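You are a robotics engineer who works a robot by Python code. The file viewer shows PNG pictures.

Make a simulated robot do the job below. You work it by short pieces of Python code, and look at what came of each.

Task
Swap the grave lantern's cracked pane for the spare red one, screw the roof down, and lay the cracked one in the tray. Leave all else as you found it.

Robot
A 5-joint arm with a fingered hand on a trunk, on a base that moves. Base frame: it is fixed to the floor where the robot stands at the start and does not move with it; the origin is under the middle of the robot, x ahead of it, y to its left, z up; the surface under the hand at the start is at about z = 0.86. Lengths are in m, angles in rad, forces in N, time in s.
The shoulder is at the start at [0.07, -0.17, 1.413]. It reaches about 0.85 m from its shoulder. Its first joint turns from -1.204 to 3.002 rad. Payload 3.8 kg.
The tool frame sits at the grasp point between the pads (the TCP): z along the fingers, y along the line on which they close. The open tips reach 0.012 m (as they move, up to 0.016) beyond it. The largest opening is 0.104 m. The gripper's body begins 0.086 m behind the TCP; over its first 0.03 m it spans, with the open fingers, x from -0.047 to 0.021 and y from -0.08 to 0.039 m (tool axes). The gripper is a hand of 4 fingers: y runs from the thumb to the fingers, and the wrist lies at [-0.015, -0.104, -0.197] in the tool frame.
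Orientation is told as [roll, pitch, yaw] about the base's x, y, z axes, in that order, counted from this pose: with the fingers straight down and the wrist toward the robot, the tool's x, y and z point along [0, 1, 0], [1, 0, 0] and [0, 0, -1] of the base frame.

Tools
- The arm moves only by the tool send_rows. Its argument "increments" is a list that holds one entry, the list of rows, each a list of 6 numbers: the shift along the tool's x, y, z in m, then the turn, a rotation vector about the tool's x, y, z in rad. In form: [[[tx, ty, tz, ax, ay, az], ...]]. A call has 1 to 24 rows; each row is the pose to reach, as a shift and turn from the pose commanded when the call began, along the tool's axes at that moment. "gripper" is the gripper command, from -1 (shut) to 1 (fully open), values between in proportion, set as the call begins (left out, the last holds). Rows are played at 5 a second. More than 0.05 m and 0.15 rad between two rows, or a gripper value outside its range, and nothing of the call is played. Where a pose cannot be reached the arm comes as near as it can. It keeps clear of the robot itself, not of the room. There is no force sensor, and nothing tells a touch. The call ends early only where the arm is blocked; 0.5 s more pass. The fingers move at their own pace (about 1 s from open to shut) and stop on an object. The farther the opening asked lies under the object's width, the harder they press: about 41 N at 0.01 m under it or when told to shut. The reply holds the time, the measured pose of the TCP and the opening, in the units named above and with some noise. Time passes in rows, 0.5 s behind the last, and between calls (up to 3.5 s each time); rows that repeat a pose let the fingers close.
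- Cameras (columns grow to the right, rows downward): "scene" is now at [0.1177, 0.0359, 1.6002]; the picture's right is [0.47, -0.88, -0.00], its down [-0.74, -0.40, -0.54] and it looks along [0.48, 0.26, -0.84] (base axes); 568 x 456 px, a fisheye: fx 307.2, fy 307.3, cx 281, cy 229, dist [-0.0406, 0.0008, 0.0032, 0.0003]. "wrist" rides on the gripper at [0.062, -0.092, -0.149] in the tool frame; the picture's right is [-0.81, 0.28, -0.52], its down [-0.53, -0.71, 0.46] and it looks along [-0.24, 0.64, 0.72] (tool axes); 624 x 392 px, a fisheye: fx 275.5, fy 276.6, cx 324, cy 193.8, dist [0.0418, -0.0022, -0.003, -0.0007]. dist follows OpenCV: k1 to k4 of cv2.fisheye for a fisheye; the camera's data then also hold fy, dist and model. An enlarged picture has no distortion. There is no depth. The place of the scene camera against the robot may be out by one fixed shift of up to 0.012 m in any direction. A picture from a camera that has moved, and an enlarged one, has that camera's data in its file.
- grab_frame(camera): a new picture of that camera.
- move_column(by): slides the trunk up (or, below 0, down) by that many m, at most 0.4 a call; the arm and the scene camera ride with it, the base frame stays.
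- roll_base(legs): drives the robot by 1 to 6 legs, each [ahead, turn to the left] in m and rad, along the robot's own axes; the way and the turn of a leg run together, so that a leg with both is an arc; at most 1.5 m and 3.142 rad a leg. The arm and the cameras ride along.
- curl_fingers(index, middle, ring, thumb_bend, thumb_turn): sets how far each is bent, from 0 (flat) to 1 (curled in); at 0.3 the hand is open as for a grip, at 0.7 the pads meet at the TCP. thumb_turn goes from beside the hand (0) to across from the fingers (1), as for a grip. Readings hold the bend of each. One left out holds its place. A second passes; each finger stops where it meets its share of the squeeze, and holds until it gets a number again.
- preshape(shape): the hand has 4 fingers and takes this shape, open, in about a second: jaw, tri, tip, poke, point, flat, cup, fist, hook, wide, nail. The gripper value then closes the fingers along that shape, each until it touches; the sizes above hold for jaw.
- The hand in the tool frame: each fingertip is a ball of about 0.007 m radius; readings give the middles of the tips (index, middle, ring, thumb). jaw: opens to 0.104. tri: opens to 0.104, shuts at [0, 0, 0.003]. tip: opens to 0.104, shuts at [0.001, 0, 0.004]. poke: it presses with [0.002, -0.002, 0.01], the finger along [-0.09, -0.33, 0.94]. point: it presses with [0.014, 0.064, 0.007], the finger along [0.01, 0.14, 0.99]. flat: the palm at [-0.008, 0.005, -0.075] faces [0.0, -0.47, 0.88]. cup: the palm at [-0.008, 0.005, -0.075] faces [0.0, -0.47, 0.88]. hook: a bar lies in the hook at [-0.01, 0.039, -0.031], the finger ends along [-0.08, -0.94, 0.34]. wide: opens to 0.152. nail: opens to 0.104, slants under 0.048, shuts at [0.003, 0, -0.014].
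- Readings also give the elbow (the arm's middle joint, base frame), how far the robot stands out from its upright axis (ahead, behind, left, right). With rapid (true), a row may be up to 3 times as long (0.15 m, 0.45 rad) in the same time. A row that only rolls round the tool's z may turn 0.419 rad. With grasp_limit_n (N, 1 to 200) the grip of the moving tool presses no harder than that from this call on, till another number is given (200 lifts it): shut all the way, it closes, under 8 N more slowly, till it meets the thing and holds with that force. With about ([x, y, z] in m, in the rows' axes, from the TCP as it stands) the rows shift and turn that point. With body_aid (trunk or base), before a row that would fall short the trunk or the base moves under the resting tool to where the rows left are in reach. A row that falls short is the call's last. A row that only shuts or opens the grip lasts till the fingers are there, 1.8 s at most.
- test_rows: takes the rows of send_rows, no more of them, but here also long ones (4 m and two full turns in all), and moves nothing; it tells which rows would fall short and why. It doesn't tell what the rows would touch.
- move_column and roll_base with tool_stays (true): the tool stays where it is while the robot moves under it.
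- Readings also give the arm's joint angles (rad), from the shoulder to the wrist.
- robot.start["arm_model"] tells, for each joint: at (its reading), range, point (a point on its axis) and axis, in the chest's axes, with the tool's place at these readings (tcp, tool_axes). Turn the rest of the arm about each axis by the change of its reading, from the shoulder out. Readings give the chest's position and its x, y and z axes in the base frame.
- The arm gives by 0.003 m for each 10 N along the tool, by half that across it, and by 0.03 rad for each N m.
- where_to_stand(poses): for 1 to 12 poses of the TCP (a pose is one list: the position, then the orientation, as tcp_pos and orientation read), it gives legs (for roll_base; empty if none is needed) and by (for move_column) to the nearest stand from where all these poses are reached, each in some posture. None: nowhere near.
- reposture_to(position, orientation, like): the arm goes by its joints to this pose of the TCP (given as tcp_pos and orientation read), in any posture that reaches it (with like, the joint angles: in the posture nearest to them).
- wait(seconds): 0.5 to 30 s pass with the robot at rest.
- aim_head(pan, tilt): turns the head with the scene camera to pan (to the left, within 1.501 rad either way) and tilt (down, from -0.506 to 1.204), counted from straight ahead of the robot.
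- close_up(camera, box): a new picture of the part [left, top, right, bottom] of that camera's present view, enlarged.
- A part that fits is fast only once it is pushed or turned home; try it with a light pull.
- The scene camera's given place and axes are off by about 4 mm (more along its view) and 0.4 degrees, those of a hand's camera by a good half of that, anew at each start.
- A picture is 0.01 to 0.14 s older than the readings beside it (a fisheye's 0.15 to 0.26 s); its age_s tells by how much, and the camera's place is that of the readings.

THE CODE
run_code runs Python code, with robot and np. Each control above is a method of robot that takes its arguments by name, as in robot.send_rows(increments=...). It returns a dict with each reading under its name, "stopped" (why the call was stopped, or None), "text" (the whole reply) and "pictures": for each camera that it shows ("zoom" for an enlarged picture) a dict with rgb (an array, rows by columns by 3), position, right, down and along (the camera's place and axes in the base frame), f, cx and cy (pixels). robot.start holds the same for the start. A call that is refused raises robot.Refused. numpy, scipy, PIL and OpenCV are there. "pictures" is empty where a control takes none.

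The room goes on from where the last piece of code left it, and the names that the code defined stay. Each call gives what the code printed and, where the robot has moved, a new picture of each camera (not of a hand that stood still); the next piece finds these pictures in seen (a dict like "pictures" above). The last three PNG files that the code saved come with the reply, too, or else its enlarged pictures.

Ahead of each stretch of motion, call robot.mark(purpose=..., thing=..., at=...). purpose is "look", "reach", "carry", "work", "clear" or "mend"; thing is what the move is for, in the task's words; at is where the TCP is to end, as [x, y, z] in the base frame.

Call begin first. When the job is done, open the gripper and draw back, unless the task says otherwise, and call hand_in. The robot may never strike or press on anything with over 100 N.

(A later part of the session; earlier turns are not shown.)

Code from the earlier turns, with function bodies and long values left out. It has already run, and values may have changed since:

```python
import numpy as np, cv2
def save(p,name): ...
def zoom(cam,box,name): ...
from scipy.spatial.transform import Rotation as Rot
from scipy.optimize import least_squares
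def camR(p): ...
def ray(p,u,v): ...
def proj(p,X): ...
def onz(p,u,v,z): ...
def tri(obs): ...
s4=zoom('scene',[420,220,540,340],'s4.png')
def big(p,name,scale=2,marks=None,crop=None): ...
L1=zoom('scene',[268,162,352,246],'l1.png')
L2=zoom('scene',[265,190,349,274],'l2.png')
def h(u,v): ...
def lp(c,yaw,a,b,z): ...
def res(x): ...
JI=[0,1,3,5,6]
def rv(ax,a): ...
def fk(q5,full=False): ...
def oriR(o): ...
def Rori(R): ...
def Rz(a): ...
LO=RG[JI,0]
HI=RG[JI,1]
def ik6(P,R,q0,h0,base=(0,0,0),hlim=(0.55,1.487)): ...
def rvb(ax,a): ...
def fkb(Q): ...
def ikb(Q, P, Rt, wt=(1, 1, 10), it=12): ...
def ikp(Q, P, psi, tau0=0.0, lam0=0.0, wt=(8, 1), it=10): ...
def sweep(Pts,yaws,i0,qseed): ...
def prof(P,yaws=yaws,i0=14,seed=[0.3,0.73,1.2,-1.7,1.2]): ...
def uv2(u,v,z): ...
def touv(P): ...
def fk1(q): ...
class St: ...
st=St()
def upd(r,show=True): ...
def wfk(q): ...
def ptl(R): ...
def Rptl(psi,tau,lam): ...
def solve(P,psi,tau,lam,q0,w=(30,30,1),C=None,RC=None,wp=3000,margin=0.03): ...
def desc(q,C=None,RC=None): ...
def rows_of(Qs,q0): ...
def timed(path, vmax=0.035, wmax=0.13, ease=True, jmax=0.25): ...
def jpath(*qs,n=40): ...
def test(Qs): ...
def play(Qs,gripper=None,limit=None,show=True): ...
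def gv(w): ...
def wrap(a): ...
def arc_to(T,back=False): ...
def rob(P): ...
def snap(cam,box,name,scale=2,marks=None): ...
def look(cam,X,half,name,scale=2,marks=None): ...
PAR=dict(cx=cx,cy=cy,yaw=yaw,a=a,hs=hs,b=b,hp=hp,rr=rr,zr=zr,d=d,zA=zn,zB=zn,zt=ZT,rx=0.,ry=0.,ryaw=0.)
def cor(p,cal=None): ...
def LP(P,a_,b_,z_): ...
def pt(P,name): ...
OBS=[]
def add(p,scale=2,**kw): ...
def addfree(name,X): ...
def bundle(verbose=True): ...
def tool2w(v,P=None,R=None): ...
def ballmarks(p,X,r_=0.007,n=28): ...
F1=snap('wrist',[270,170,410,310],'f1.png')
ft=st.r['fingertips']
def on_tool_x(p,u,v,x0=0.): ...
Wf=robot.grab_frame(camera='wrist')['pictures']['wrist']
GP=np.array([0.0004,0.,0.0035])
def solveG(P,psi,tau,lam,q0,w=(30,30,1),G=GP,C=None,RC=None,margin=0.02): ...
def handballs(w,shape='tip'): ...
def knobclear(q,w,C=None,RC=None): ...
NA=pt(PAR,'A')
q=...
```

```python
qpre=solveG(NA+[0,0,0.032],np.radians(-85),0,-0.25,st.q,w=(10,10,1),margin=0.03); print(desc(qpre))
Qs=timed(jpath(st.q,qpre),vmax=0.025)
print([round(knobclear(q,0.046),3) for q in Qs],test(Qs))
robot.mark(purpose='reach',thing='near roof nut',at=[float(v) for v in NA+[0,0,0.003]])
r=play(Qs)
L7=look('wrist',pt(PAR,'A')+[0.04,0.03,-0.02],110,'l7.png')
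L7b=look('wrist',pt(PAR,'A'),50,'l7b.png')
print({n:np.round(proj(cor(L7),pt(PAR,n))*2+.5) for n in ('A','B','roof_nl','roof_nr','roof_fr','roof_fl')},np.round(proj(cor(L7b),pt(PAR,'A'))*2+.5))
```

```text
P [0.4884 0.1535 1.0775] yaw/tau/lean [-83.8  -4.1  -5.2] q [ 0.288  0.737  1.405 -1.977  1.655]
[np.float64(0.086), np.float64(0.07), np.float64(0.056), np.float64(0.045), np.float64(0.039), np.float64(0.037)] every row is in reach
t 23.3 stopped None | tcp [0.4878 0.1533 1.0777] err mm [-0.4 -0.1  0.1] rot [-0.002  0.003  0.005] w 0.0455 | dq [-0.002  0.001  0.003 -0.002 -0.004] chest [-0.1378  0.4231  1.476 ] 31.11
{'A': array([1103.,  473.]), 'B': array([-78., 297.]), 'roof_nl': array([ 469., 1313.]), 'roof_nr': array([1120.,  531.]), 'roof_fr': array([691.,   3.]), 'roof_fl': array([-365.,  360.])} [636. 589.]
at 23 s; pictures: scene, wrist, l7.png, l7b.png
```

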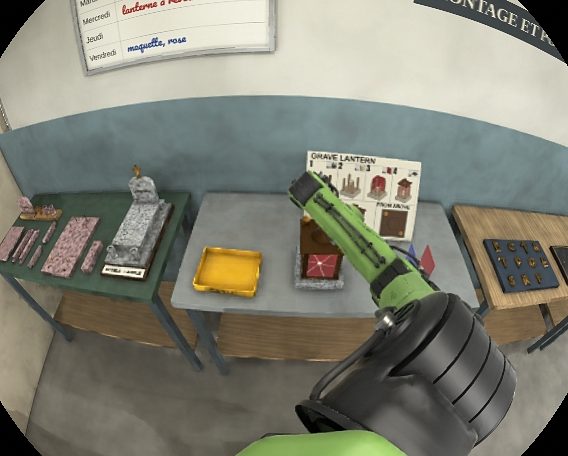

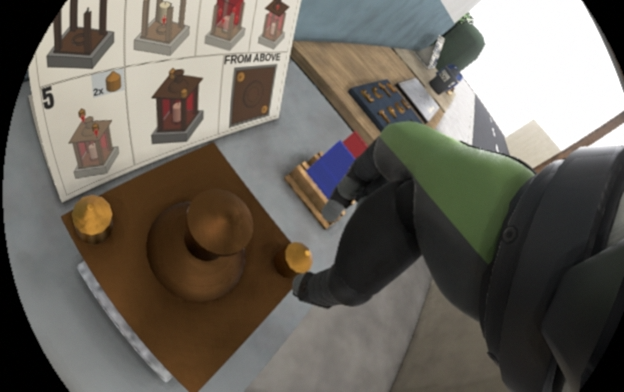

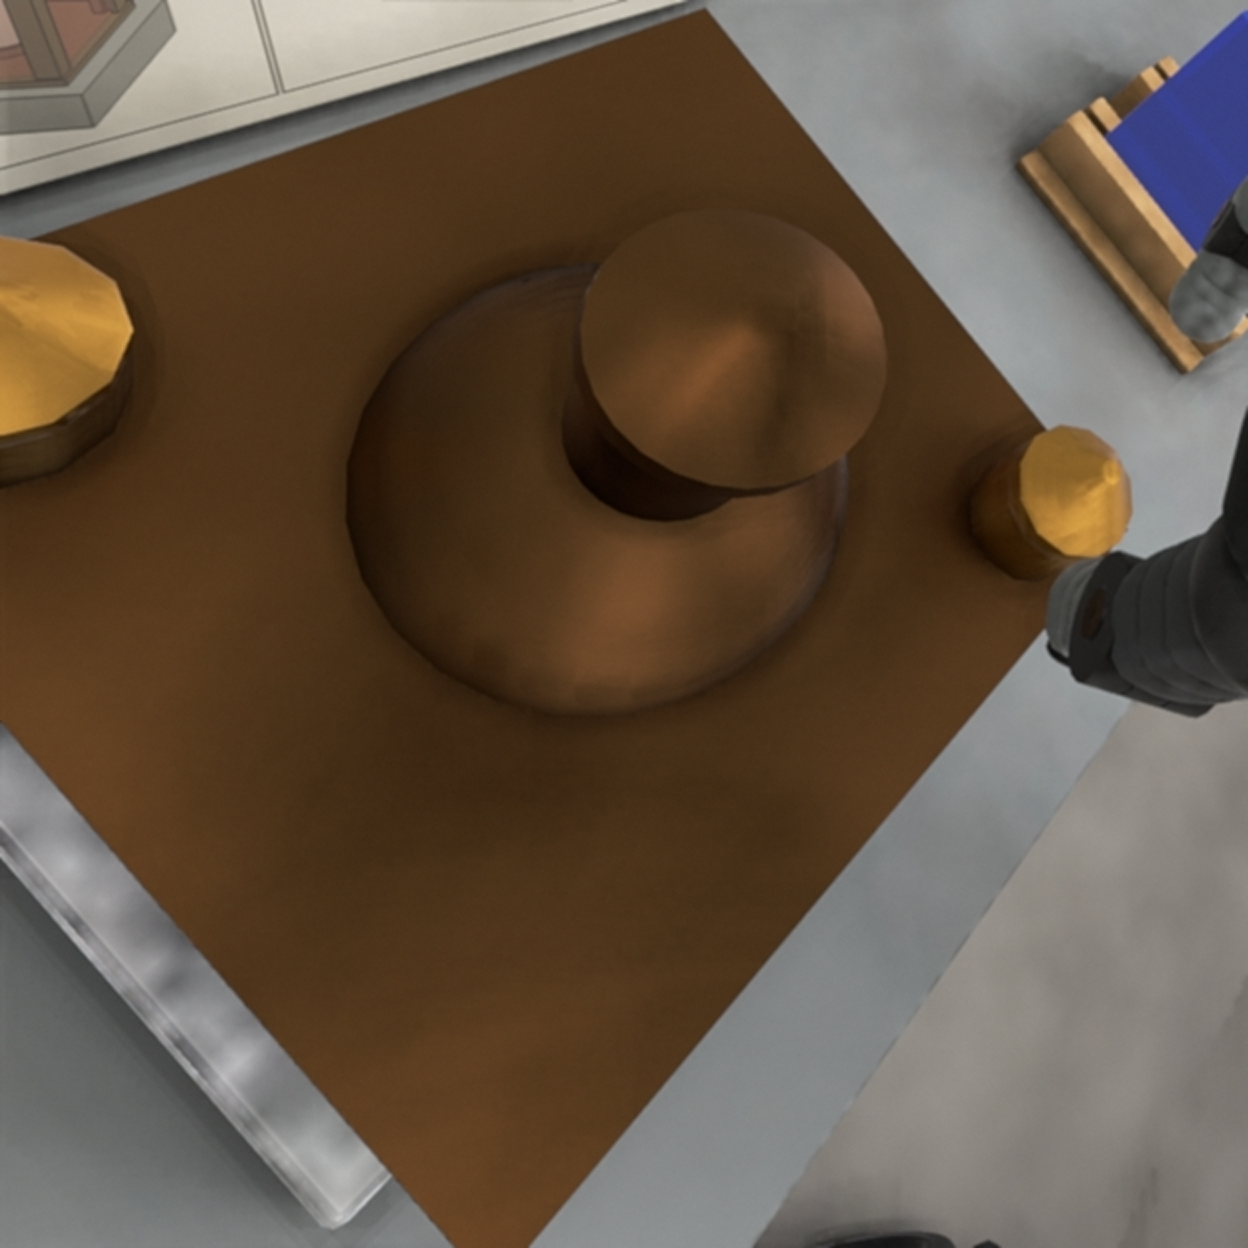

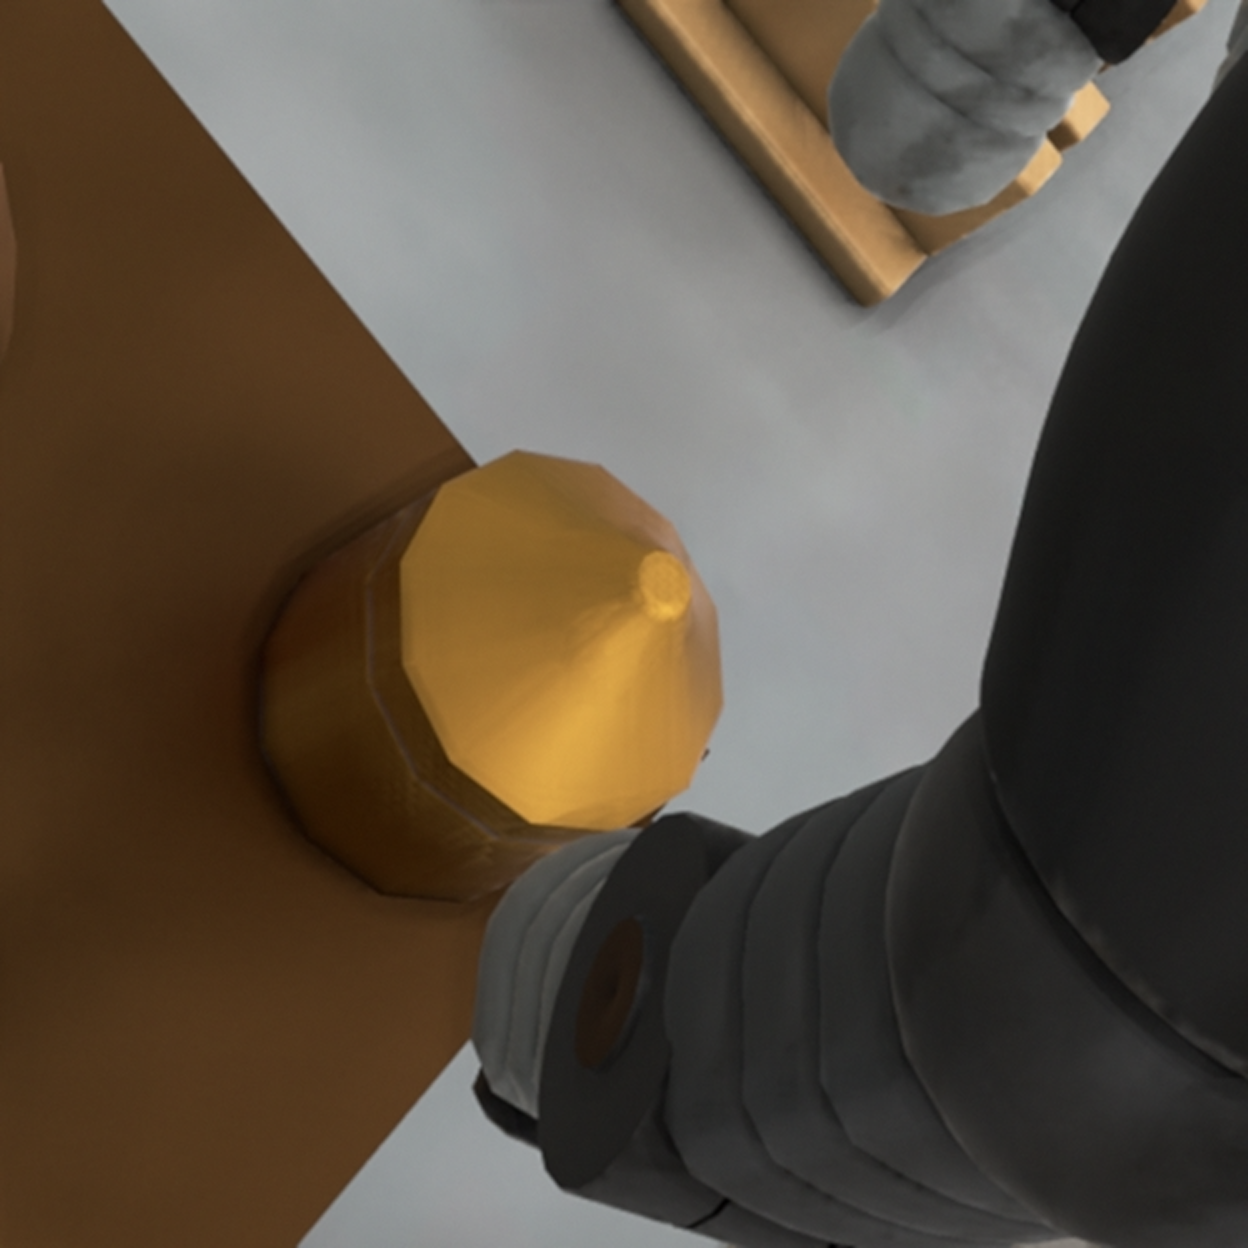

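```python
L8=snap('wrist',[50,160,150,260],'l8.png',1)
L9=snap('wrist',[140,312,220,392],'l9.png',1)
print(np.round(proj(cor(L8),[pt(PAR,'B'),pt(PAR,'roof_fl')])),np.round(proj(cor(L9),[pt(PAR,'roof_nl'),pt(PAR,'stone_nl')])))
```

```text
[[286. 290.]
 [ 74. 336.]] [[365. 570.]
 [211. 501.]]
at 23 s; pictures: l8.png, l9.png
```

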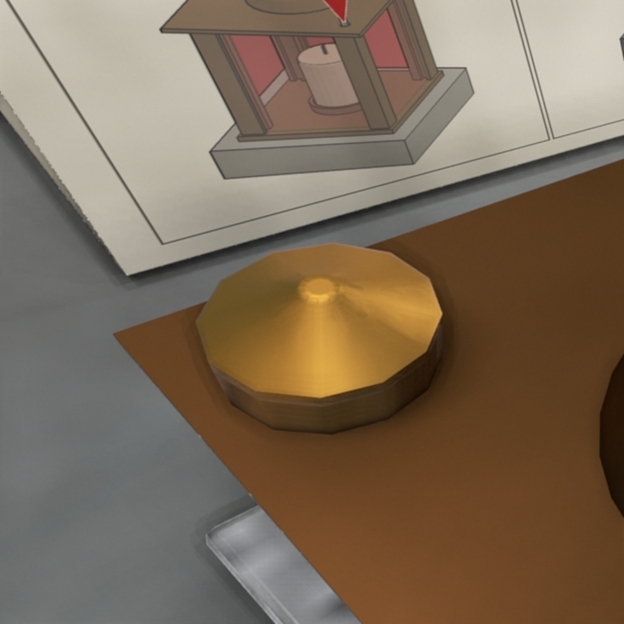

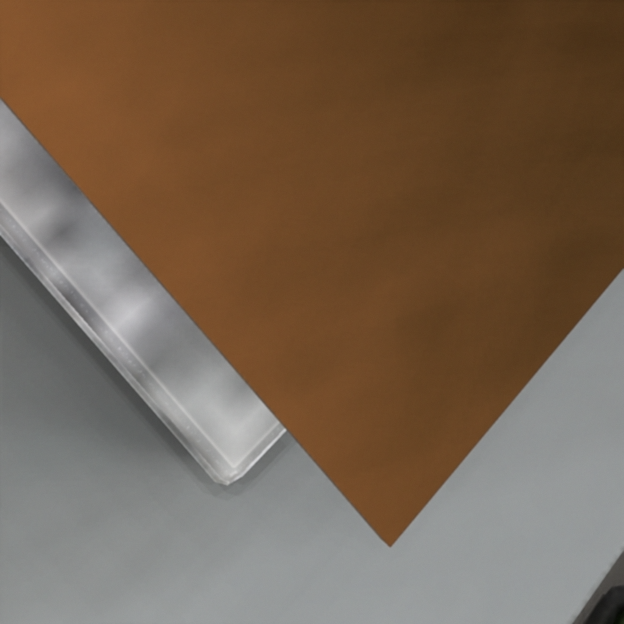

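```python
def addto(base,p,scale=2,**kw):
    for n,uv in kw.items():
        sg=uv[2] if len(uv)>2 else (0.7 if n.split('_')[0] in('roof','A','B') else 1.5)
        u=(uv[0]+.5)/scale-.5; v=(uv[1]+.5)/scale-.5; k=base['f']/p['f']
        OBS.append((base,n,np.array([base['cx']+k*(u-p['cx']),base['cy']+k*(v-p['cy'])]),max(sg*k,0.35*base['f']/600)))
for i,(p,n,uv,sg) in enumerate(OBS):
    if p is L2 or p is s4:
        k=L1['f']/p['f']; OBS[i]=(L1,n,np.array([L1['cx']+k*(uv[0]-p['cx']),L1['cy']+k*(uv[1]-p['cy'])]),sg*k)
print(L7['position'],L8['position'],L9['position'],L7b['position'])
add(L7,roof_fr=(708,9)); addto(L7,L7b,A=(664,581),roof_nr=(710,753)); addto(L7,L8,1,B=(317,288),roof_fl=(113,333)); addto(L7,L9,1,roof_nl=(390,547),stone_nl=(230,476))
bundle(); print(pt(PAR,'A'),pt(PAR,'B'))
```

```text
[0.5509 0.263  1.2133] [0.5509 0.263  1.2133] [0.5509 0.263  1.2133] [0.5509 0.263  1.2133]
{'cx': '0.5481±1.0', 'cy': '0.1899±1.1', 'yaw': '-0.2548±2.2', 'a': '0.0737±0.2', 'hs': '0.8937±1.8', 'b': '0.0590±0.2', 'hp': '0.9009±1.9', 'rr': '0.0677±0.2', 'zr': '1.0297±1.6', 'd': '0.0509±0.2', 'zA': '1.0585±1.6', 'zB': '1.0587±1.6', 'zt': '0.8604±2.3', 'rx': '-0.0001±0.1', 'ry': '-0.0000±0.1', 'ryaw': '-0.0034±1.2', 'tc.x': '0.7714±6.0', 'tc.y': '-0.4744±2.6', 'tc.z': '0.8614±5.2', 'cb.x': '0.5971±3.4', 'cb.y': '-0.2008±2.0', 'cb.z': '0.8618±4.9'}
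{'sp': array([-0.4,  2.7, -4.9]), 'sr': array([-1. , -0. , -2.9]), 'sf': array([-1.1,  3. , -1.5]), 'wp': array([-0. ,  1.5, -0.3]), 'wr': array([-3.6, -1.2, -2.3])}
rms 0.7403489617031451 worst [('stone_nl', np.int64(54), array([0. , 2.4])), ('A', np.int64(16), array([ 2.4, -0.2])), ('stone_nr', np.int64(19), array([ 0.8, -2.3])), ('roof_fr', np.int64(2), array([-0.4, -1.9]))]
image shifts [0.24 0.68 0.35 0.57 0.17 0.83]
[0.486  0.1535 1.0585] [0.6102 0.2263 1.0587]
at 23 s; pictures: none, as the robot has not moved
```

```python
def nutq(N,ps,q0,w=(30,30,1)): return solveG(N,np.radians(ps),0,-0.28,q0,w=w,margin=0.025)
NA=pt(PAR,'A'); NA[2]=PAR['zr']+0.0115
path=[st.q]; q=st.q
G0=st.C+st.RC@(fk1(st.q)[0]+fk1(st.q)[1]@GP)
for t in np.linspace(0.1,1,10):
    ps=-84+(-110+84)*t; P=G0+(NA-G0)*np.array([min(1,2*t),min(1,2*t),t])
    q=nutq(P,ps,q,w=(10,10+20*t,1)); path.append(q)
Qs=timed(path,vmax=0.012)
for q in Qs: print(desc(q),round(knobclear(q,0.046),4))
t=test(Qs); print(t)
if 'every row' in t:
    r=play(Qs)
    M1=look('wrist',pt(PAR,'A'),50,'m1.png'); M2=snap('wrist',[130,190,330,390],'m2.png')
    print(np.round(proj(cor(M1),pt(PAR,'A'))*2+.5),{n:np.round(proj(cor(M2),pt(PAR,n))*2+.5) for n in ('A','B','roof_nl','roof_nr','roof_fr','roof_fl')})
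```

```text
P [0.4876 0.1535 1.0725] yaw/tau/lean [-86.1  -3.5  -5.6] q [ 0.307  0.726  1.365 -1.982  1.677] 0.0329
P [0.4863 0.1537 1.0647] yaw/tau/lean [-92.2  -3.8  -1.8] q [ 0.299  0.715  1.355 -1.982  1.808] 0.0277
P [0.4856 0.1538 1.0593] yaw/tau/lean [-98.1  -3.7   2.4] q [ 0.288  0.706  1.356 -1.982  1.941] 0.0225
P [0.4865 0.1514 1.0558] yaw/tau/lean [-100.8   -3.5    8.7] q [ 0.231  0.712  1.415 -1.945  2.071] 0.0189
P [0.4866 0.1507 1.0543] yaw/tau/lean [-101.8   -2.5   15.7] q [ 0.153  0.725  1.5   -1.894  2.201] 0.0177
P [0.4849 0.1531 1.0541] yaw/tau/lean [-102.4   -0.6   22.2] q [ 0.074  0.737  1.584 -1.842  2.331] 0.0188
P [0.4846 0.1539 1.0482] yaw/tau/lean [-107.1   -0.1   20.1] q [ 0.136  0.71   1.51  -1.885  2.343] 0.0146
P [0.4846 0.154  1.0444] yaw/tau/lean [-110.1   -0.1   18.3] q [ 0.18   0.694  1.451 -1.911  2.344] 0.0121
every row is in reach
t 25.4 stopped None | tcp [0.4833 0.1556 1.0447] err mm [-1.5  1.6  0.4] rot [-0.001 -0.     0.004] w 0.0455 | dq [-0.002  0.002  0.008 -0.004 -0.004] chest [-0.1376  0.4231  1.476 ] 31.11
[629. 562.] {'A': array([1217.,  183.]), 'B': array([-140.,  824.]), 'roof_nl': array([1084., 1343.]), 'roof_nr': array([1290.,  213.]), 'roof_fr': array([522., -22.]), 'roof_fl': array([-290., 1010.])}
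at 25 s; pictures: scene, wrist, m1.png, m2.png
```

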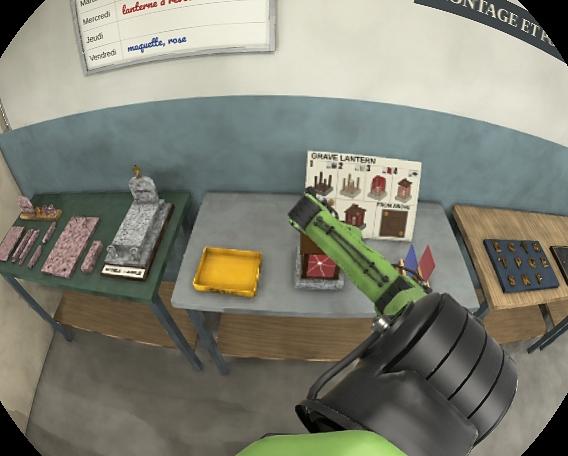

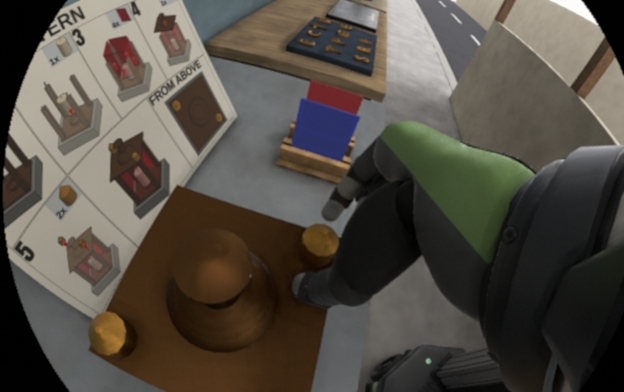

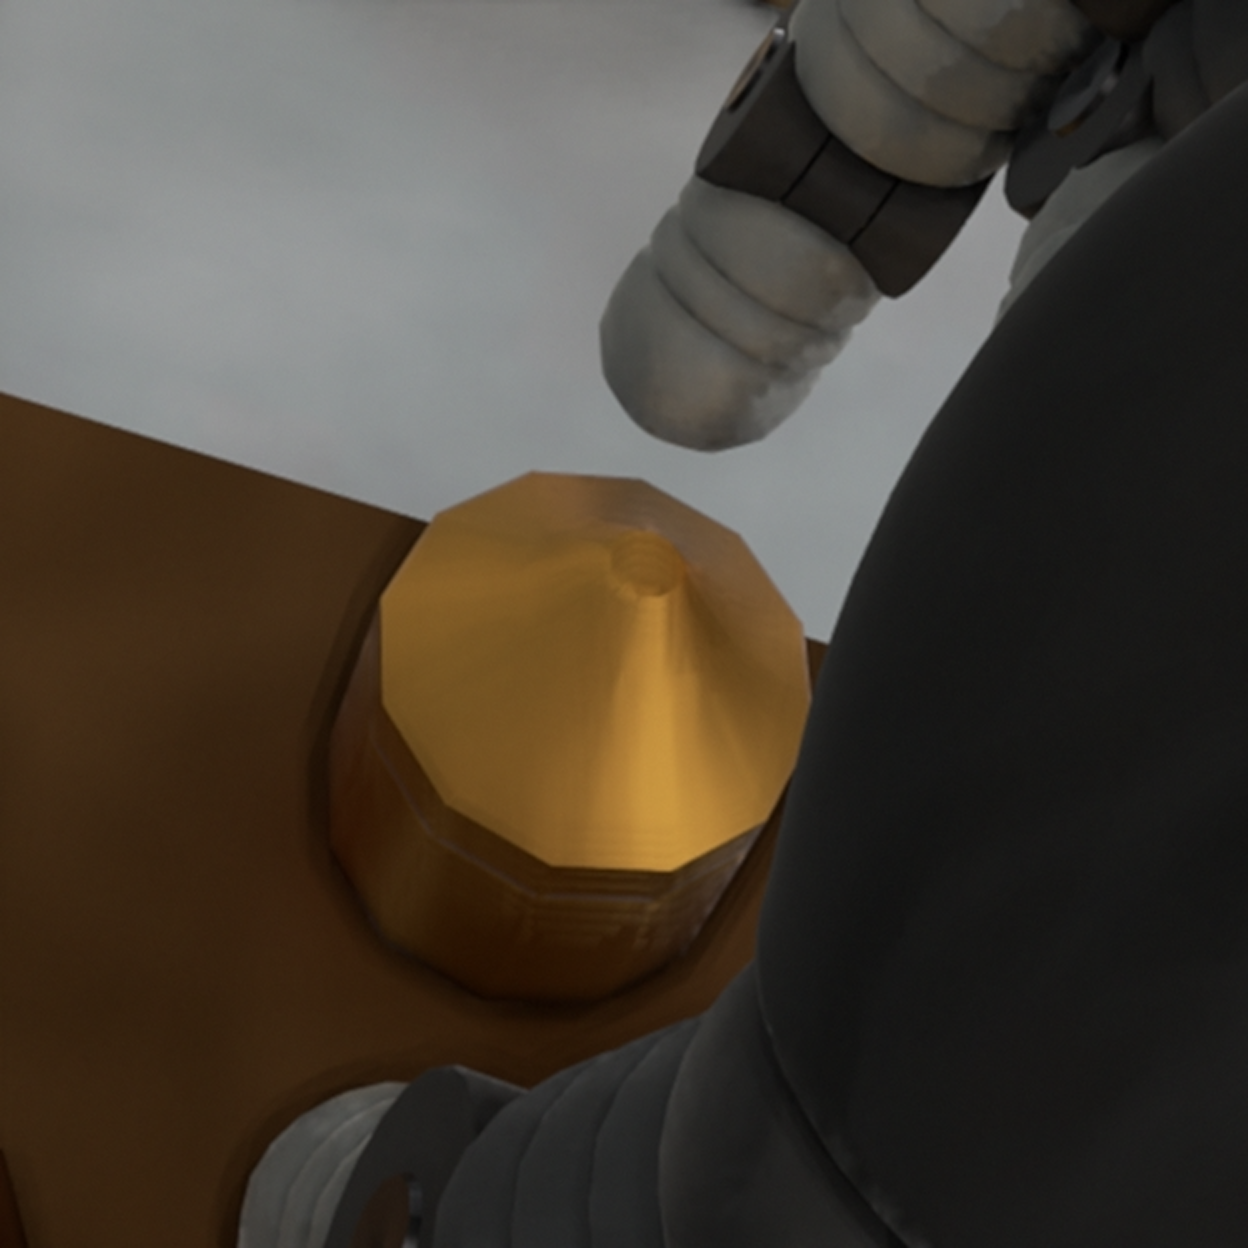

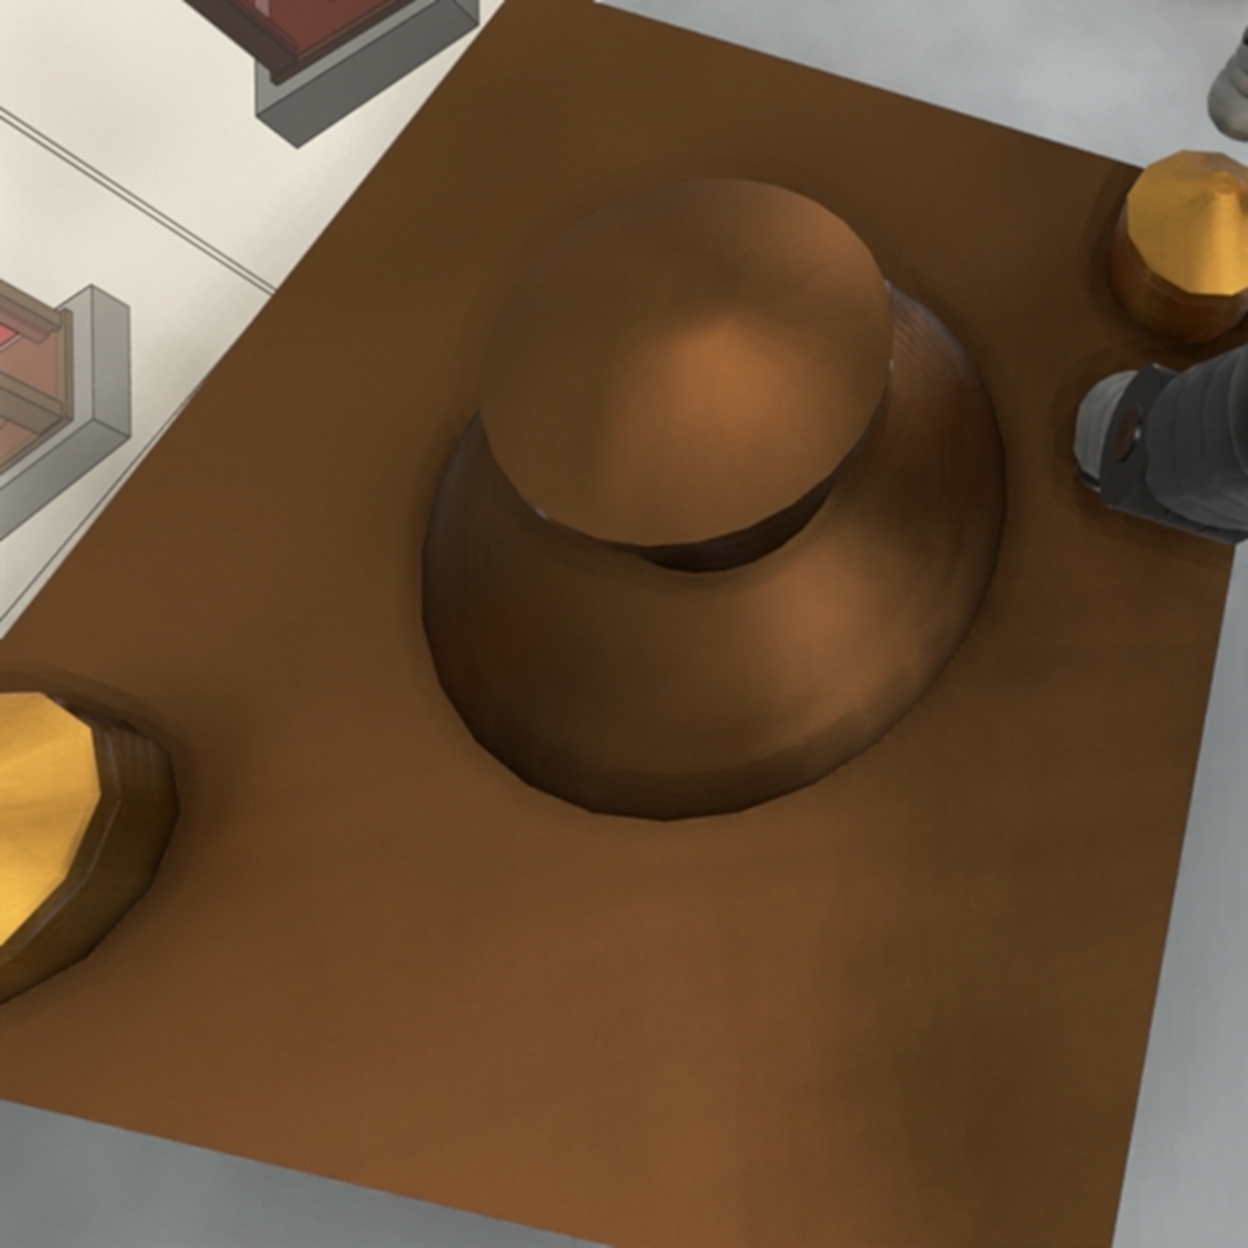

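```python
for i in range(2):
    g=robot.grab_frame(camera='wrist'); print(g['text'][:300].replace('\n',' | '),g['pictures']['wrist']['position'],g['pictures']['wrist']['along'])
for L in st.log:
    p,R=fk1(np.array(L['joint angles'])[JI]); RC=np.array(L['chest axes']).T; Rm=oriR(L['orientation'])
    print(L['time_s'],np.round((np.array(L['tcp_pos'])-(L['chest position']+RC@p))*1000,1),np.round(Rot.from_matrix(Rm@(RC@R).T).as_rotvec(),4))
q=st.q.copy()
for ps in range(-110,-9,10):
    q=solveG(NA,np.radians(ps),0,ptl(st.RC@fk1(q)[1])[2],q); print(ps,desc(q),round(knobclear(q,0.038),4))
q=st.q.copy()
for ps in range(-110,-171,-10):
    q=solveG(NA,np.radians(ps),0,ptl(st.RC@fk1(q)[1])[2],q); print(ps,desc(q),round(knobclear(q,0.038),4))
print()
q=np.array([0.2,0.75,1.4,-1.8,1.0])
for ps in range(-20,-131,-10):
    q=solveG(NA,np.radians(ps),0,-0.3,q); print(ps,desc(q),round(knobclear(q,0.038),4))
```

```text
taken [0.5273 0.2385 1.2065] [-0.2241 -0.6069 -0.7625]
taken [0.5273 0.2385 1.2065] [-0.2241 -0.6069 -0.7625]
0.0 [-0.4  0.7 -0. ] [ 0.0016 -0.0017 -0.0014]
1.6 [-0.3  0.7 -0. ] [ 0.0016 -0.0017 -0.0014]
3.0 [-0.7 -0.5 -0.7] [ 0.003  -0.0018 -0.0006]
3.9 [-0.6 -0.6 -0.8] [ 0.0017 -0.0017 -0.0014]
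7.6 [-0.3 -1.2 -1.3] [-0.0004  0.0001  0.0003]
12.4 [-1.  -0.2 -1.2] [0.0009 0.0011 0.0006]
15.3 [-0.6  0.1 -0.8] [0.0014 0.0006 0.0008]
19.1 [-0.4  0.9 -0.4] [-0.0015 -0.0014  0.0016]
21.6 [-0.4  0.7 -0.4] [-0.0017 -0.0014  0.0007]
23.3 [ 0.2  0.2 -0.4] [ 0.0002 -0.0003  0.0015]
25.4 [-1.3  1.1 -1.2] [ 0.0004 -0.0006 -0.0007]
-110 P [0.4846 0.154  1.0444] yaw/tau/lean [-110.    -0.    18.8] q [ 0.173  0.696  1.46  -1.907  2.351] 0.0141
-100 P [0.4843 0.1538 1.0443] yaw/tau/lean [-100.    -0.    23.3] q [ 0.035  0.738  1.596 -1.78   2.342] 0.018
-90 P [0.484  0.1535 1.0441] yaw/tau/lean [-90.   -0.   28.8] q [-0.121  0.801  1.706 -1.603  2.38 ] 0.0223
-80 P [0.4838 0.1531 1.0439] yaw/tau/lean [-80.   -0.   33.4] q [-0.278  0.886  1.77  -1.393  2.443] 0.0266
-70 P [0.4838 0.1527 1.0438] yaw/tau/lean [-70.  -0.  36.] q [-0.42   0.988  1.79  -1.173  2.506] 0.0309
-60 P [0.484  0.1523 1.0438] yaw/tau/lean [-60.   -0.   36.4] q [-0.544  1.1    1.777 -0.961  2.552] 0.035
-50 P [0.4843 0.152  1.0439] yaw/tau/lean [-50.    0.   34.8] q [-0.647  1.213  1.742 -0.764  2.569] 0.0312
-40 P [0.4846 0.1518 1.044 ] yaw/tau/lean [-40.    0.   31.7] q [-0.729  1.317  1.694 -0.588  2.549] 0.0269
-30 P [0.485  0.1518 1.0441] yaw/tau/lean [-30.   0.  28.] q [-0.786  1.399  1.639 -0.427  2.486] 0.0226
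-20 P [0.4854 0.1517 1.0442] yaw/tau/lean [-20.    0.   25.4] q [-0.806  1.436  1.572 -0.259  2.376] 0.0184
-10 P [0.4856 0.1513 1.0439] yaw/tau/lean [-10.5  -0.8  33. ] q [-0.704  1.318  1.397  0.091  2.2  ] 0.0146
-110 P [0.4846 0.154  1.0444] yaw/tau/lean [-110.    -0.    18.8] q [ 0.173  0.696  1.46  -1.907  2.351] 0.0141
-120 P [0.4849 0.1542 1.0445] yaw/tau/lean [-120.     0.    16.3] q [ 0.284  0.668  1.323 -1.987  2.413] 0.0107
-130 P [0.4846 0.1544 1.0443] yaw/tau/lean [-128.3    3.5   23.1] q [ 0.269  0.657  1.344 -1.987  2.626] 0.0089
-140 P [0.4844 0.1547 1.0441] yaw/tau/lean [-135.9    7.4   28.3] q [ 0.268  0.646  1.346 -1.987  2.815] 0.0082
-150 P [0.4843 0.1549 1.0439] yaw/tau/lean [-142.9   11.4   32.2] q [ 0.276  0.634  1.335 -1.987  2.982] 0.0084
-160 P [0.4843 0.1549 1.0438] yaw/tau/lean [-142.9   11.4   32.2] q [ 0.276  0.633  1.334 -1.987  2.982] 0.0084
-170 P [0.4844 0.1549 1.0438] yaw/tau/lean [-143.    11.4   32.1] q [ 0.277  0.633  1.333 -1.987  2.982] 0.0083

-20 P [0.4865 0.1547 1.0445] yaw/tau/lean [-20.   -0.  -27.4] q [ 0.026  0.777  1.599 -1.525  0.749] 0.0002
-30 P [0.4866 0.1544 1.0446] yaw/tau/lean [-30.   -0.  -24.4] q [ 0.086  0.758  1.544 -1.604  0.864] 0.008
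-40 P [0.4866 0.1542 1.0446] yaw/tau/lean [-40.   -0.  -21.6] q [ 0.141  0.743  1.487 -1.676  0.986] 0.017
-50 P [0.4866 0.154  1.0447] yaw/tau/lean [-50.   -0.  -19.1] q [ 0.194  0.73   1.429 -1.741  1.112] 0.0258
-60 P [0.4866 0.1538 1.0447] yaw/tau/lean [-60.    0.  -16.8] q [ 0.244  0.718  1.367 -1.8    1.242] 0.0311
-70 P [0.4865 0.1537 1.0447] yaw/tau/lean [-70.    0.  -14.8] q [ 0.297  0.707  1.298 -1.856  1.372] 0.0282
-80 P [0.4865 0.1536 1.0447] yaw/tau/lean [-80.    0.  -13.4] q [ 0.355  0.695  1.218 -1.906  1.499] 0.0246
-90 P [0.4864 0.1535 1.0447] yaw/tau/lean [-90.    0.  -12.7] q [ 0.423  0.683  1.117 -1.95   1.619] 0.02
-100 P [0.4864 0.1534 1.0447] yaw/tau/lean [-100.    0.  -13.] q [ 0.508  0.672  0.98  -1.982  1.728] 0.0145
-110 P [0.4865 0.1533 1.0447] yaw/tau/lean [-110.     0.2  -14.5] q [ 0.625  0.664  0.783 -1.987  1.822] 0.0085
-120 P [0.4865 0.1532 1.0447] yaw/tau/lean [-120.     0.   -14.8] q [ 0.745  0.663  0.572 -1.96   1.935] 0.0041
-130 P [0.4864 0.1532 1.0447] yaw/tau/lean [-130.     0.   -13.6] q [ 0.868  0.667  0.355 -1.899  2.071] 0.0024
at 25 s; pictures: none, as the robot has not moved
```

```python
def stroke(N,pss,tau0,lam0,q0,dz=0.,w=(30,3,1),C=None,RC=None):
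    out=[]; q=np.array(q0,float)
    for i,ps in enumerate(pss):
        q=solveG(N+np.array([0,0,dz*i/(len(pss)-1)]),np.radians(ps),np.radians(tau0),np.radians(lam0),q,w=w,margin=0.025,C=C,RC=RC); out.append(q)
    return np.array(out)
def angs(Qs,RC=None):
    RC=st.RC if RC is None else RC
    return np.degrees([ptl(RC@fk1(q)[1]) for q in Qs])
pss=np.linspace(-110,-25,10)
for wt in (1,3):
  for tau0,lam0 in [(0,-20),(0,-15),(0,-10),(-2,-10),(-2,-5),(-3,0),(-3,10),(-2,20),(0,20),(0,25),(0,30),(3,30),(3,-20),(5,-25)]:
    Qs=stroke(NA,pss,tau0,lam0,[0.5,0.67,1.0,-1.95,1.7] if lam0<0 else st.q,w=(30,wt,1)); A_=angs(Qs)
    print(wt,(tau0,lam0),'tau',np.round([A_[:,1].min(),A_[:,1].max()],1),'lean',np.round([A_[:,2].min(),A_[:,2].max()],1),'clear',round(min(knobclear(q,0.038) for q in Qs),4),'jump',np.abs(np.diff(Qs,axis=0)).max().round(2))
M3=snap('wrist',[70,290,170,390],'m3.png',1); M4=snap('wrist',[140,150,220,230],'m4.png',1)
```

```text
1 (0, -20) tau [-3.   2.8] lean [-23.2 -18.3] clear 0.0068 jump 0.17
1 (0, -15) tau [-5.9  0.8] lean [-20.3 -14.6] clear 0.0082 jump 0.17
1 (0, -10) tau [-9.   0.5] lean [-16.4 -10.3] clear 0.0082 jump 0.2
1 (-2, -10) tau [-9.8  0.5] lean [-15.2  -9.7] clear 0.0082 jump 0.21
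1 (-2, -5) tau [-12.8   0.5] lean [-15.2  -5.1] clear 0.0082 jump 0.3
1 (-3, 0) tau [-15.1  -2.4] lean [-3.   7.4] clear 0.0138 jump 0.22
1 (-3, 10) tau [-13.3  -2.1] lean [ 9.5 15.3] clear 0.0138 jump 0.27
1 (-2, 20) tau [-9.3  0.2] lean [19.3 24.4] clear 0.0141 jump 0.23
1 (0, 20) tau [-8.8  0.4] lean [19.9 25.7] clear 0.0142 jump 0.24
1 (0, 25) tau [-6.  2.] lean [24.1 29.4] clear 0.0144 jump 0.23
1 (0, 30) tau [-3.4  3.9] lean [27.9 32.7] clear 0.0147 jump 0.21
1 (3, 30) tau [-2.1  4.5] lean [29.1 34.5] clear 0.0148 jump 0.22
1 (3, -20) tau [-1.2  3.6] lean [-24.9 -19.6] clear 0.0053 jump 0.18
1 (5, -25) tau [2.8 6.6] lean [-28.  -23.3] clear 0.0004 jump 0.2
3 (0, -20) tau [-0.5  1.1] lean [-25.5 -15.2] clear 0.0044 jump 0.17
3 (0, -15) tau [-1.   0.5] lean [-25.1 -13.5] clear 0.005 jump 0.19
3 (0, -10) tau [-1.4  0.5] lean [-24.7 -11.5] clear 0.0056 jump 0.2
3 (-2, -10) tau [-3.4  0.5] lean [-22.9  -8.5] clear 0.0082 jump 0.24
3 (-2, -5) tau [-3.9  0.5] lean [-22.3  -5.7] clear 0.0082 jump 0.29
3 (-3, 0) tau [-5.5 -2.4] lean [-20.7   7.4] clear 0.0106 jump 0.22
3 (-3, 10) tau [-7.  -2.2] lean [-19.1  10.3] clear 0.0124 jump 0.19
3 (-2, 20) tau [-4.1 -0.7] lean [16.6 32.1] clear 0.014 jump 0.22
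3 (0, 20) tau [-2.3  0.2] lean [19.4 34.3] clear 0.0142 jump 0.22
3 (0, 25) tau [-1.5  1. ] lean [21.6 35.1] clear 0.0143 jump 0.21
3 (0, 30) tau [-0.7  1.7] lean [23.4 35.8] clear 0.0144 jump 0.21
3 (3, 30) tau [2.  3.6] lean [27.3 38.6] clear 0.0146 jump 0.2
3 (3, -20) tau [2.4 3.2] lean [-27.7 -18.9] clear 0.0009 jump 0.19
3 (5, -25) tau [4.7 5.4] lean [-29.3 -22.1] clear -0.0015 jump 0.19
at 25 s; pictures: m3.png, m4.png
```

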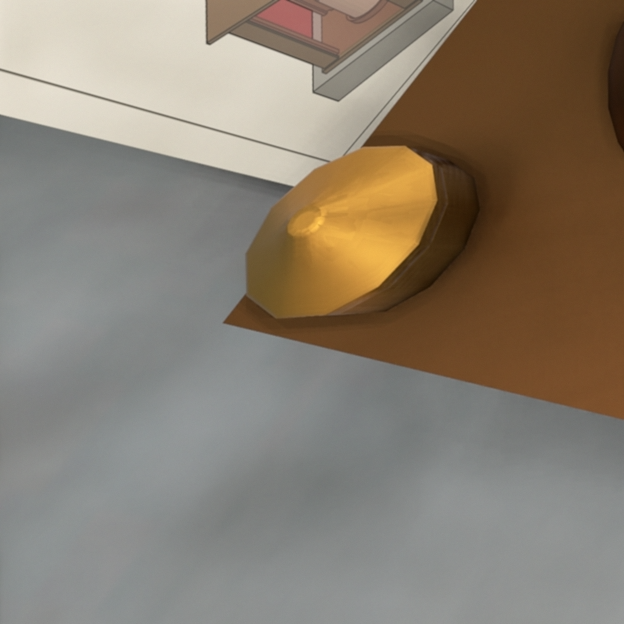

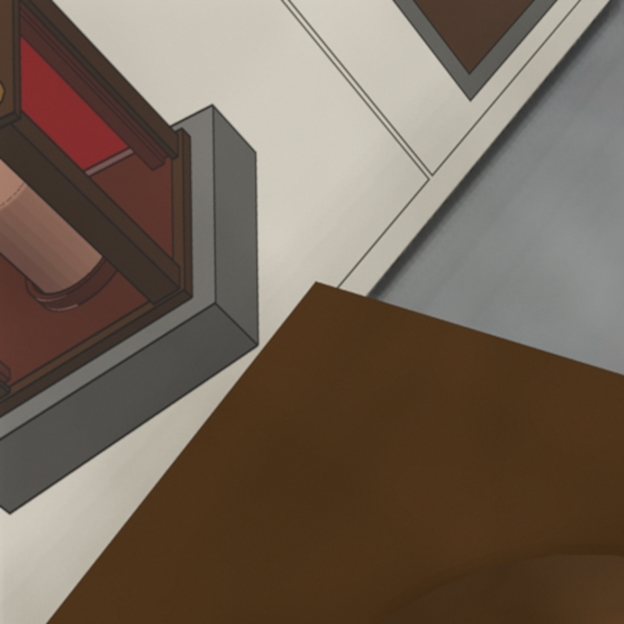

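```python
add(M2,A=(1225,183)); addto(M2,M1,A=(646,563)); addto(M2,M3,1,B=(305,221),roof_fl=(223,322)); addto(M2,M4,1,roof_fr=(316,281))
bundle(); print(pt(PAR,'A'),pt(PAR,'B'))
def fitrim(p,verts,c0,fixr=None):
    p=cor(p); V=np.array([h(*v) for v in verts])
    W=np.array([onz(p,u,v,c0[2]) for u,v in V]); an=np.arctan2(W[:,1]-W[:,1].mean(),W[:,0]-W[:,0].mean())
    ph0=np.angle(np.exp(12j*an).sum())/12; k=np.round((an-ph0)/(np.pi/6))
    def f(x):
        X=np.c_[c0[0]+x[2]*np.cos(x[1]+k*np.pi/6),c0[1]+x[2]*np.sin(x[1]+k*np.pi/6),np.full(len(k),x[0])]
        return (proj(p,X)+x[3:5]-V).ravel()
    s=least_squares(lambda x:np.r_[f(x),x[3:5]*1.0],[c0[2],ph0,0.0125,0,0],x_scale=[1e-3,.01,1e-3,1,1]); return s.x,np.abs(s.fun).max()
A_=pt(PAR,'A')
print(fitrim(M1,[(533,471),(641,479),(739,535),(803,626),(767,822),(675,872),(552,866),(446,803),(382,700),(381,598),(433,517)],A_-[0,0,0.008]))
print(fitrim(M1,[(428,832),(532,898),(652,901)],A_-[0,0,0.012]))
print(fitrim(L7b,[(518,450),(598,464),(717,612),(723,706),(688,788),(534,823),(453,762),(402,662),(401,562),(443,485)],A_-[0,0,0.008]))
N_=A_.copy(); N_[2]=PAR['zr']+0.0115; print('nut in tool',st.R.T@(N_-st.P),'grip z over roof',tool2w(GP)[2]-PAR['zr'])
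```

```text
{'cx': '0.5478±0.7', 'cy': '0.1905±1.0', 'yaw': '-0.2541±2.0', 'a': '0.0736±0.2', 'hs': '0.8944±1.7', 'b': '0.0590±0.2', 'hp': '0.9015±1.7', 'rr': '0.0676±0.2', 'zr': '1.0303±1.4', 'd': '0.0508±0.1', 'zA': '1.0590±1.4', 'zB': '1.0591±1.5', 'zt': '0.8611±2.2', 'rx': '-0.0001±0.1', 'ry': '0.0000±0.1', 'ryaw': '-0.0027±1.0', 'tc.x': '0.7740±5.9', 'tc.y': '-0.4745±2.4', 'tc.z': '0.8596±4.9', 'cb.x': '0.5979±3.4', 'cb.y': '-0.2001±1.8', 'cb.z': '0.8612±4.6'}
{'sp': array([-0.3,  2.6, -4.5]), 'sr': array([-1.1, -0.5, -3.8]), 'sf': array([-0.9,  3.3, -1.6]), 'wp': array([-0.1,  2.1, -0.3]), 'wr': array([-1.9, -1.7, -2.3])}
rms 0.7350549951465972 worst [('stone_nl', np.int64(54), array([-0. ,  2.8])), ('A', np.int64(16), array([ 2.4, -0.1])), ('stone_nr', np.int64(19), array([ 0.7, -2.3])), ('roof_fr', np.int64(2), array([-0.4, -2.2]))]
image shifts [0.23 0.86 0.93 0.78 0.18 0.92]
[0.4858 0.1541 1.059 ] [0.6098 0.2269 1.0591]
(array([ 1.0482, -0.2537,  0.0125,  3.725 ,  1.9666]), np.float64(3.7249682763718344))
(array([ 1.0267,  0.2843,  0.006 , 13.2977,  6.8588]), np.float64(17.29021735718561))
(array([ 1.0484, -0.2577,  0.0123, -1.0226, -1.664 ]), np.float64(1.6639743333511035))
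nut in tool [0.0018 0.0006 0.0037] grip z over roof 0.011232175063529803
at 25 s; pictures: none, as the robot has not moved
```

```python
import re,ast
def tips_at(row):
    t=robot.test_rows(increments=[[[float(v) for v in row]]])['text']
    return np.array(ast.literal_eval(re.search(r'\(base frame\): (\[\[.*\]\])',t).group(1)))
def cmdpose():
    ft=np.array(st.r['fingertips']); rows=[[1.5,0,0],[0,1.5,0],[-1.5,0,0],[0,-1.5,0],[0,0,1.5],[0,0,-1.5]]
    A=[];B=[]
    for t in rows: A+=list(ft+t); B+=list(tips_at(t+[0,0,0]))
    A=np.array(A);B=np.array(B); R,_=Rot.align_vectors(B-B.mean(0),A-A.mean(0)); R=R.as_matrix()
    return B.mean(0)-R@A.mean(0),R
Pc,Rc=cmdpose(); p,R=wfk(st.q)
print('cmd - belief',np.round((Pc-p)*1000,1),Rot.from_matrix(Rc@R.T).as_rotvec())
print('meas - cmd',np.round((st.P-Pc)*1000,1),Rot.from_matrix(st.R@Rc.T).as_rotvec())
p,R=wfk(st.qm); print('cmd - fk(measured joints)',np.round((Pc-p)*1000,1),Rot.from_matrix(Rc@R.T).as_rotvec())
```

```text
cmd - belief [-1.3  0.3  0.3] [-0.001   0.0017  0.0037]
meas - cmd [-0.2  1.2  0.1] [ 0.0001 -0.0019  0.0003]
cmd - fk(measured joints) [-1.  -0.2 -1.3] [ 0.0003  0.0013 -0.001 ]
at 25 s; pictures: scene, wrist
```

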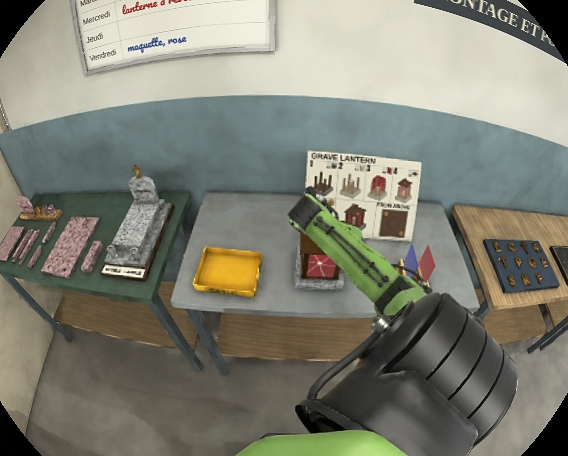

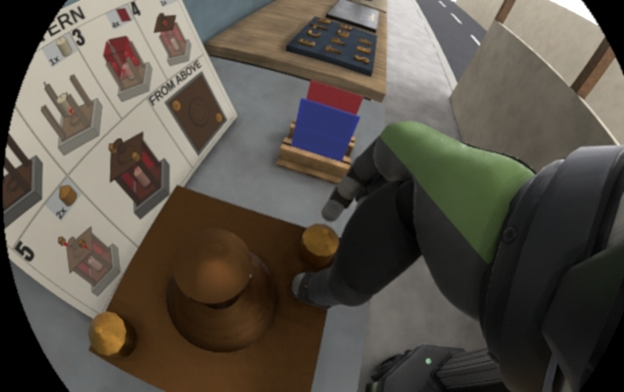

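```python
st.Pc,st.Rc=Pc,Rc
def sync():
    st.Pc,st.Rc=cmdpose()
def rows_w(poses):
    return [[float(v) for v in np.r_[st.Rc.T@(p-st.Pc),Rot.from_matrix(st.Rc.T@R).as_rotvec()]] for p,R in poses]
def test(Qs): return robot.test_rows(increments=[rows_w([wfk(q) for q in Qs])])['text'].split('\n')[0]
def play(Qs,gripper=None,limit=None,show=True):
    Qs=list(Qs); r=None
    nch=int(np.ceil(len(Qs)/24)); size=int(np.ceil(len(Qs)/nch))
    for i in range(0,len(Qs),size):
        ch=Qs[i:i+size]; kw={}
        if i==0 and gripper is not None: kw['gripper']=float(gripper)
        if i==0 and limit is not None: kw['grasp_limit_n']=float(limit)
        ps=[wfk(q) for q in ch]
        r=robot.send_rows(increments=[rows_w(ps)],**kw); st.q=np.array(ch[-1]); st.Pc,st.Rc=ps[-1]; upd(r,show)
        if r['stopped'] or 'short' in r['text']:
            print('!!',r['text']); sync(); raise RuntimeError('stopped')
    return r
def grip(g,limit=None,show=True):
    kw={} if limit is None else {'grasp_limit_n':float(limit)}
    return upd(robot.send_rows(increments=[[[0.]*6]],gripper=float(g),**kw),show)
def tips(): 
    f=np.array(st.r['fingertips']); return 'index %s thumb %s mid %s'%(f[0],f[3],(f[0]+f[3])/2)
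NAc=st.Pc+st.Rc@(st.R.T@(N_-st.P)); NAc[2]=PAR['zr']+0.0105; print(NAc)
PS_A=np.linspace(-110,-25,18)
QA=stroke(NAc,PS_A,0,28,st.q,dz=0.0005,w=(30,2.5,1)); print(angs(QA)[::2],min(knobclear(q,0.038) for q in QA))
print(test([QA[0]]+list(timed(QA))))
robot.mark(purpose='work',thing='near roof nut',at=[float(v) for v in wfk(QA[-1])[0]])
r=play([QA[0],QA[0],QA[0]],gripper=-1,limit=25); print(tips())
N1=look('wrist',pt(PAR,'A'),40,'n1.png')
```

```text
[0.486  0.1528 1.0408]
[[-109.9982    1.7041   23.473 ]
 [ -99.9988    0.869    25.7654]
 [ -90.0003   -0.1904   28.5205]
 [ -80.0017   -1.085    31.5634]
 [ -70.0014   -1.4246   34.1441]
 [ -59.9997   -1.243    35.1271]
 [ -49.9984   -0.8215   34.0769]
 [ -39.9987   -0.3773   31.3472]
 [ -30.0001    0.0158   27.8667]] 0.014097730698490157
every row is in reach
t 27.2 stopped None | tcp [0.4844 0.1532 1.0425] err mm [-0.3 -0.5 -1.1] rot [0.    0.001 0.002] w 0.0208 | dq [ 0.001  0.002 -0.003  0.001 -0.004] chest [-0.1371  0.4236  1.4759] 31.11
index [-0.0002  0.0135  0.0037] thumb [-0.0004 -0.018   0.0034] mid [-0.0003 -0.0022  0.0036]
at 27 s; pictures: scene, wrist, n1.png
```

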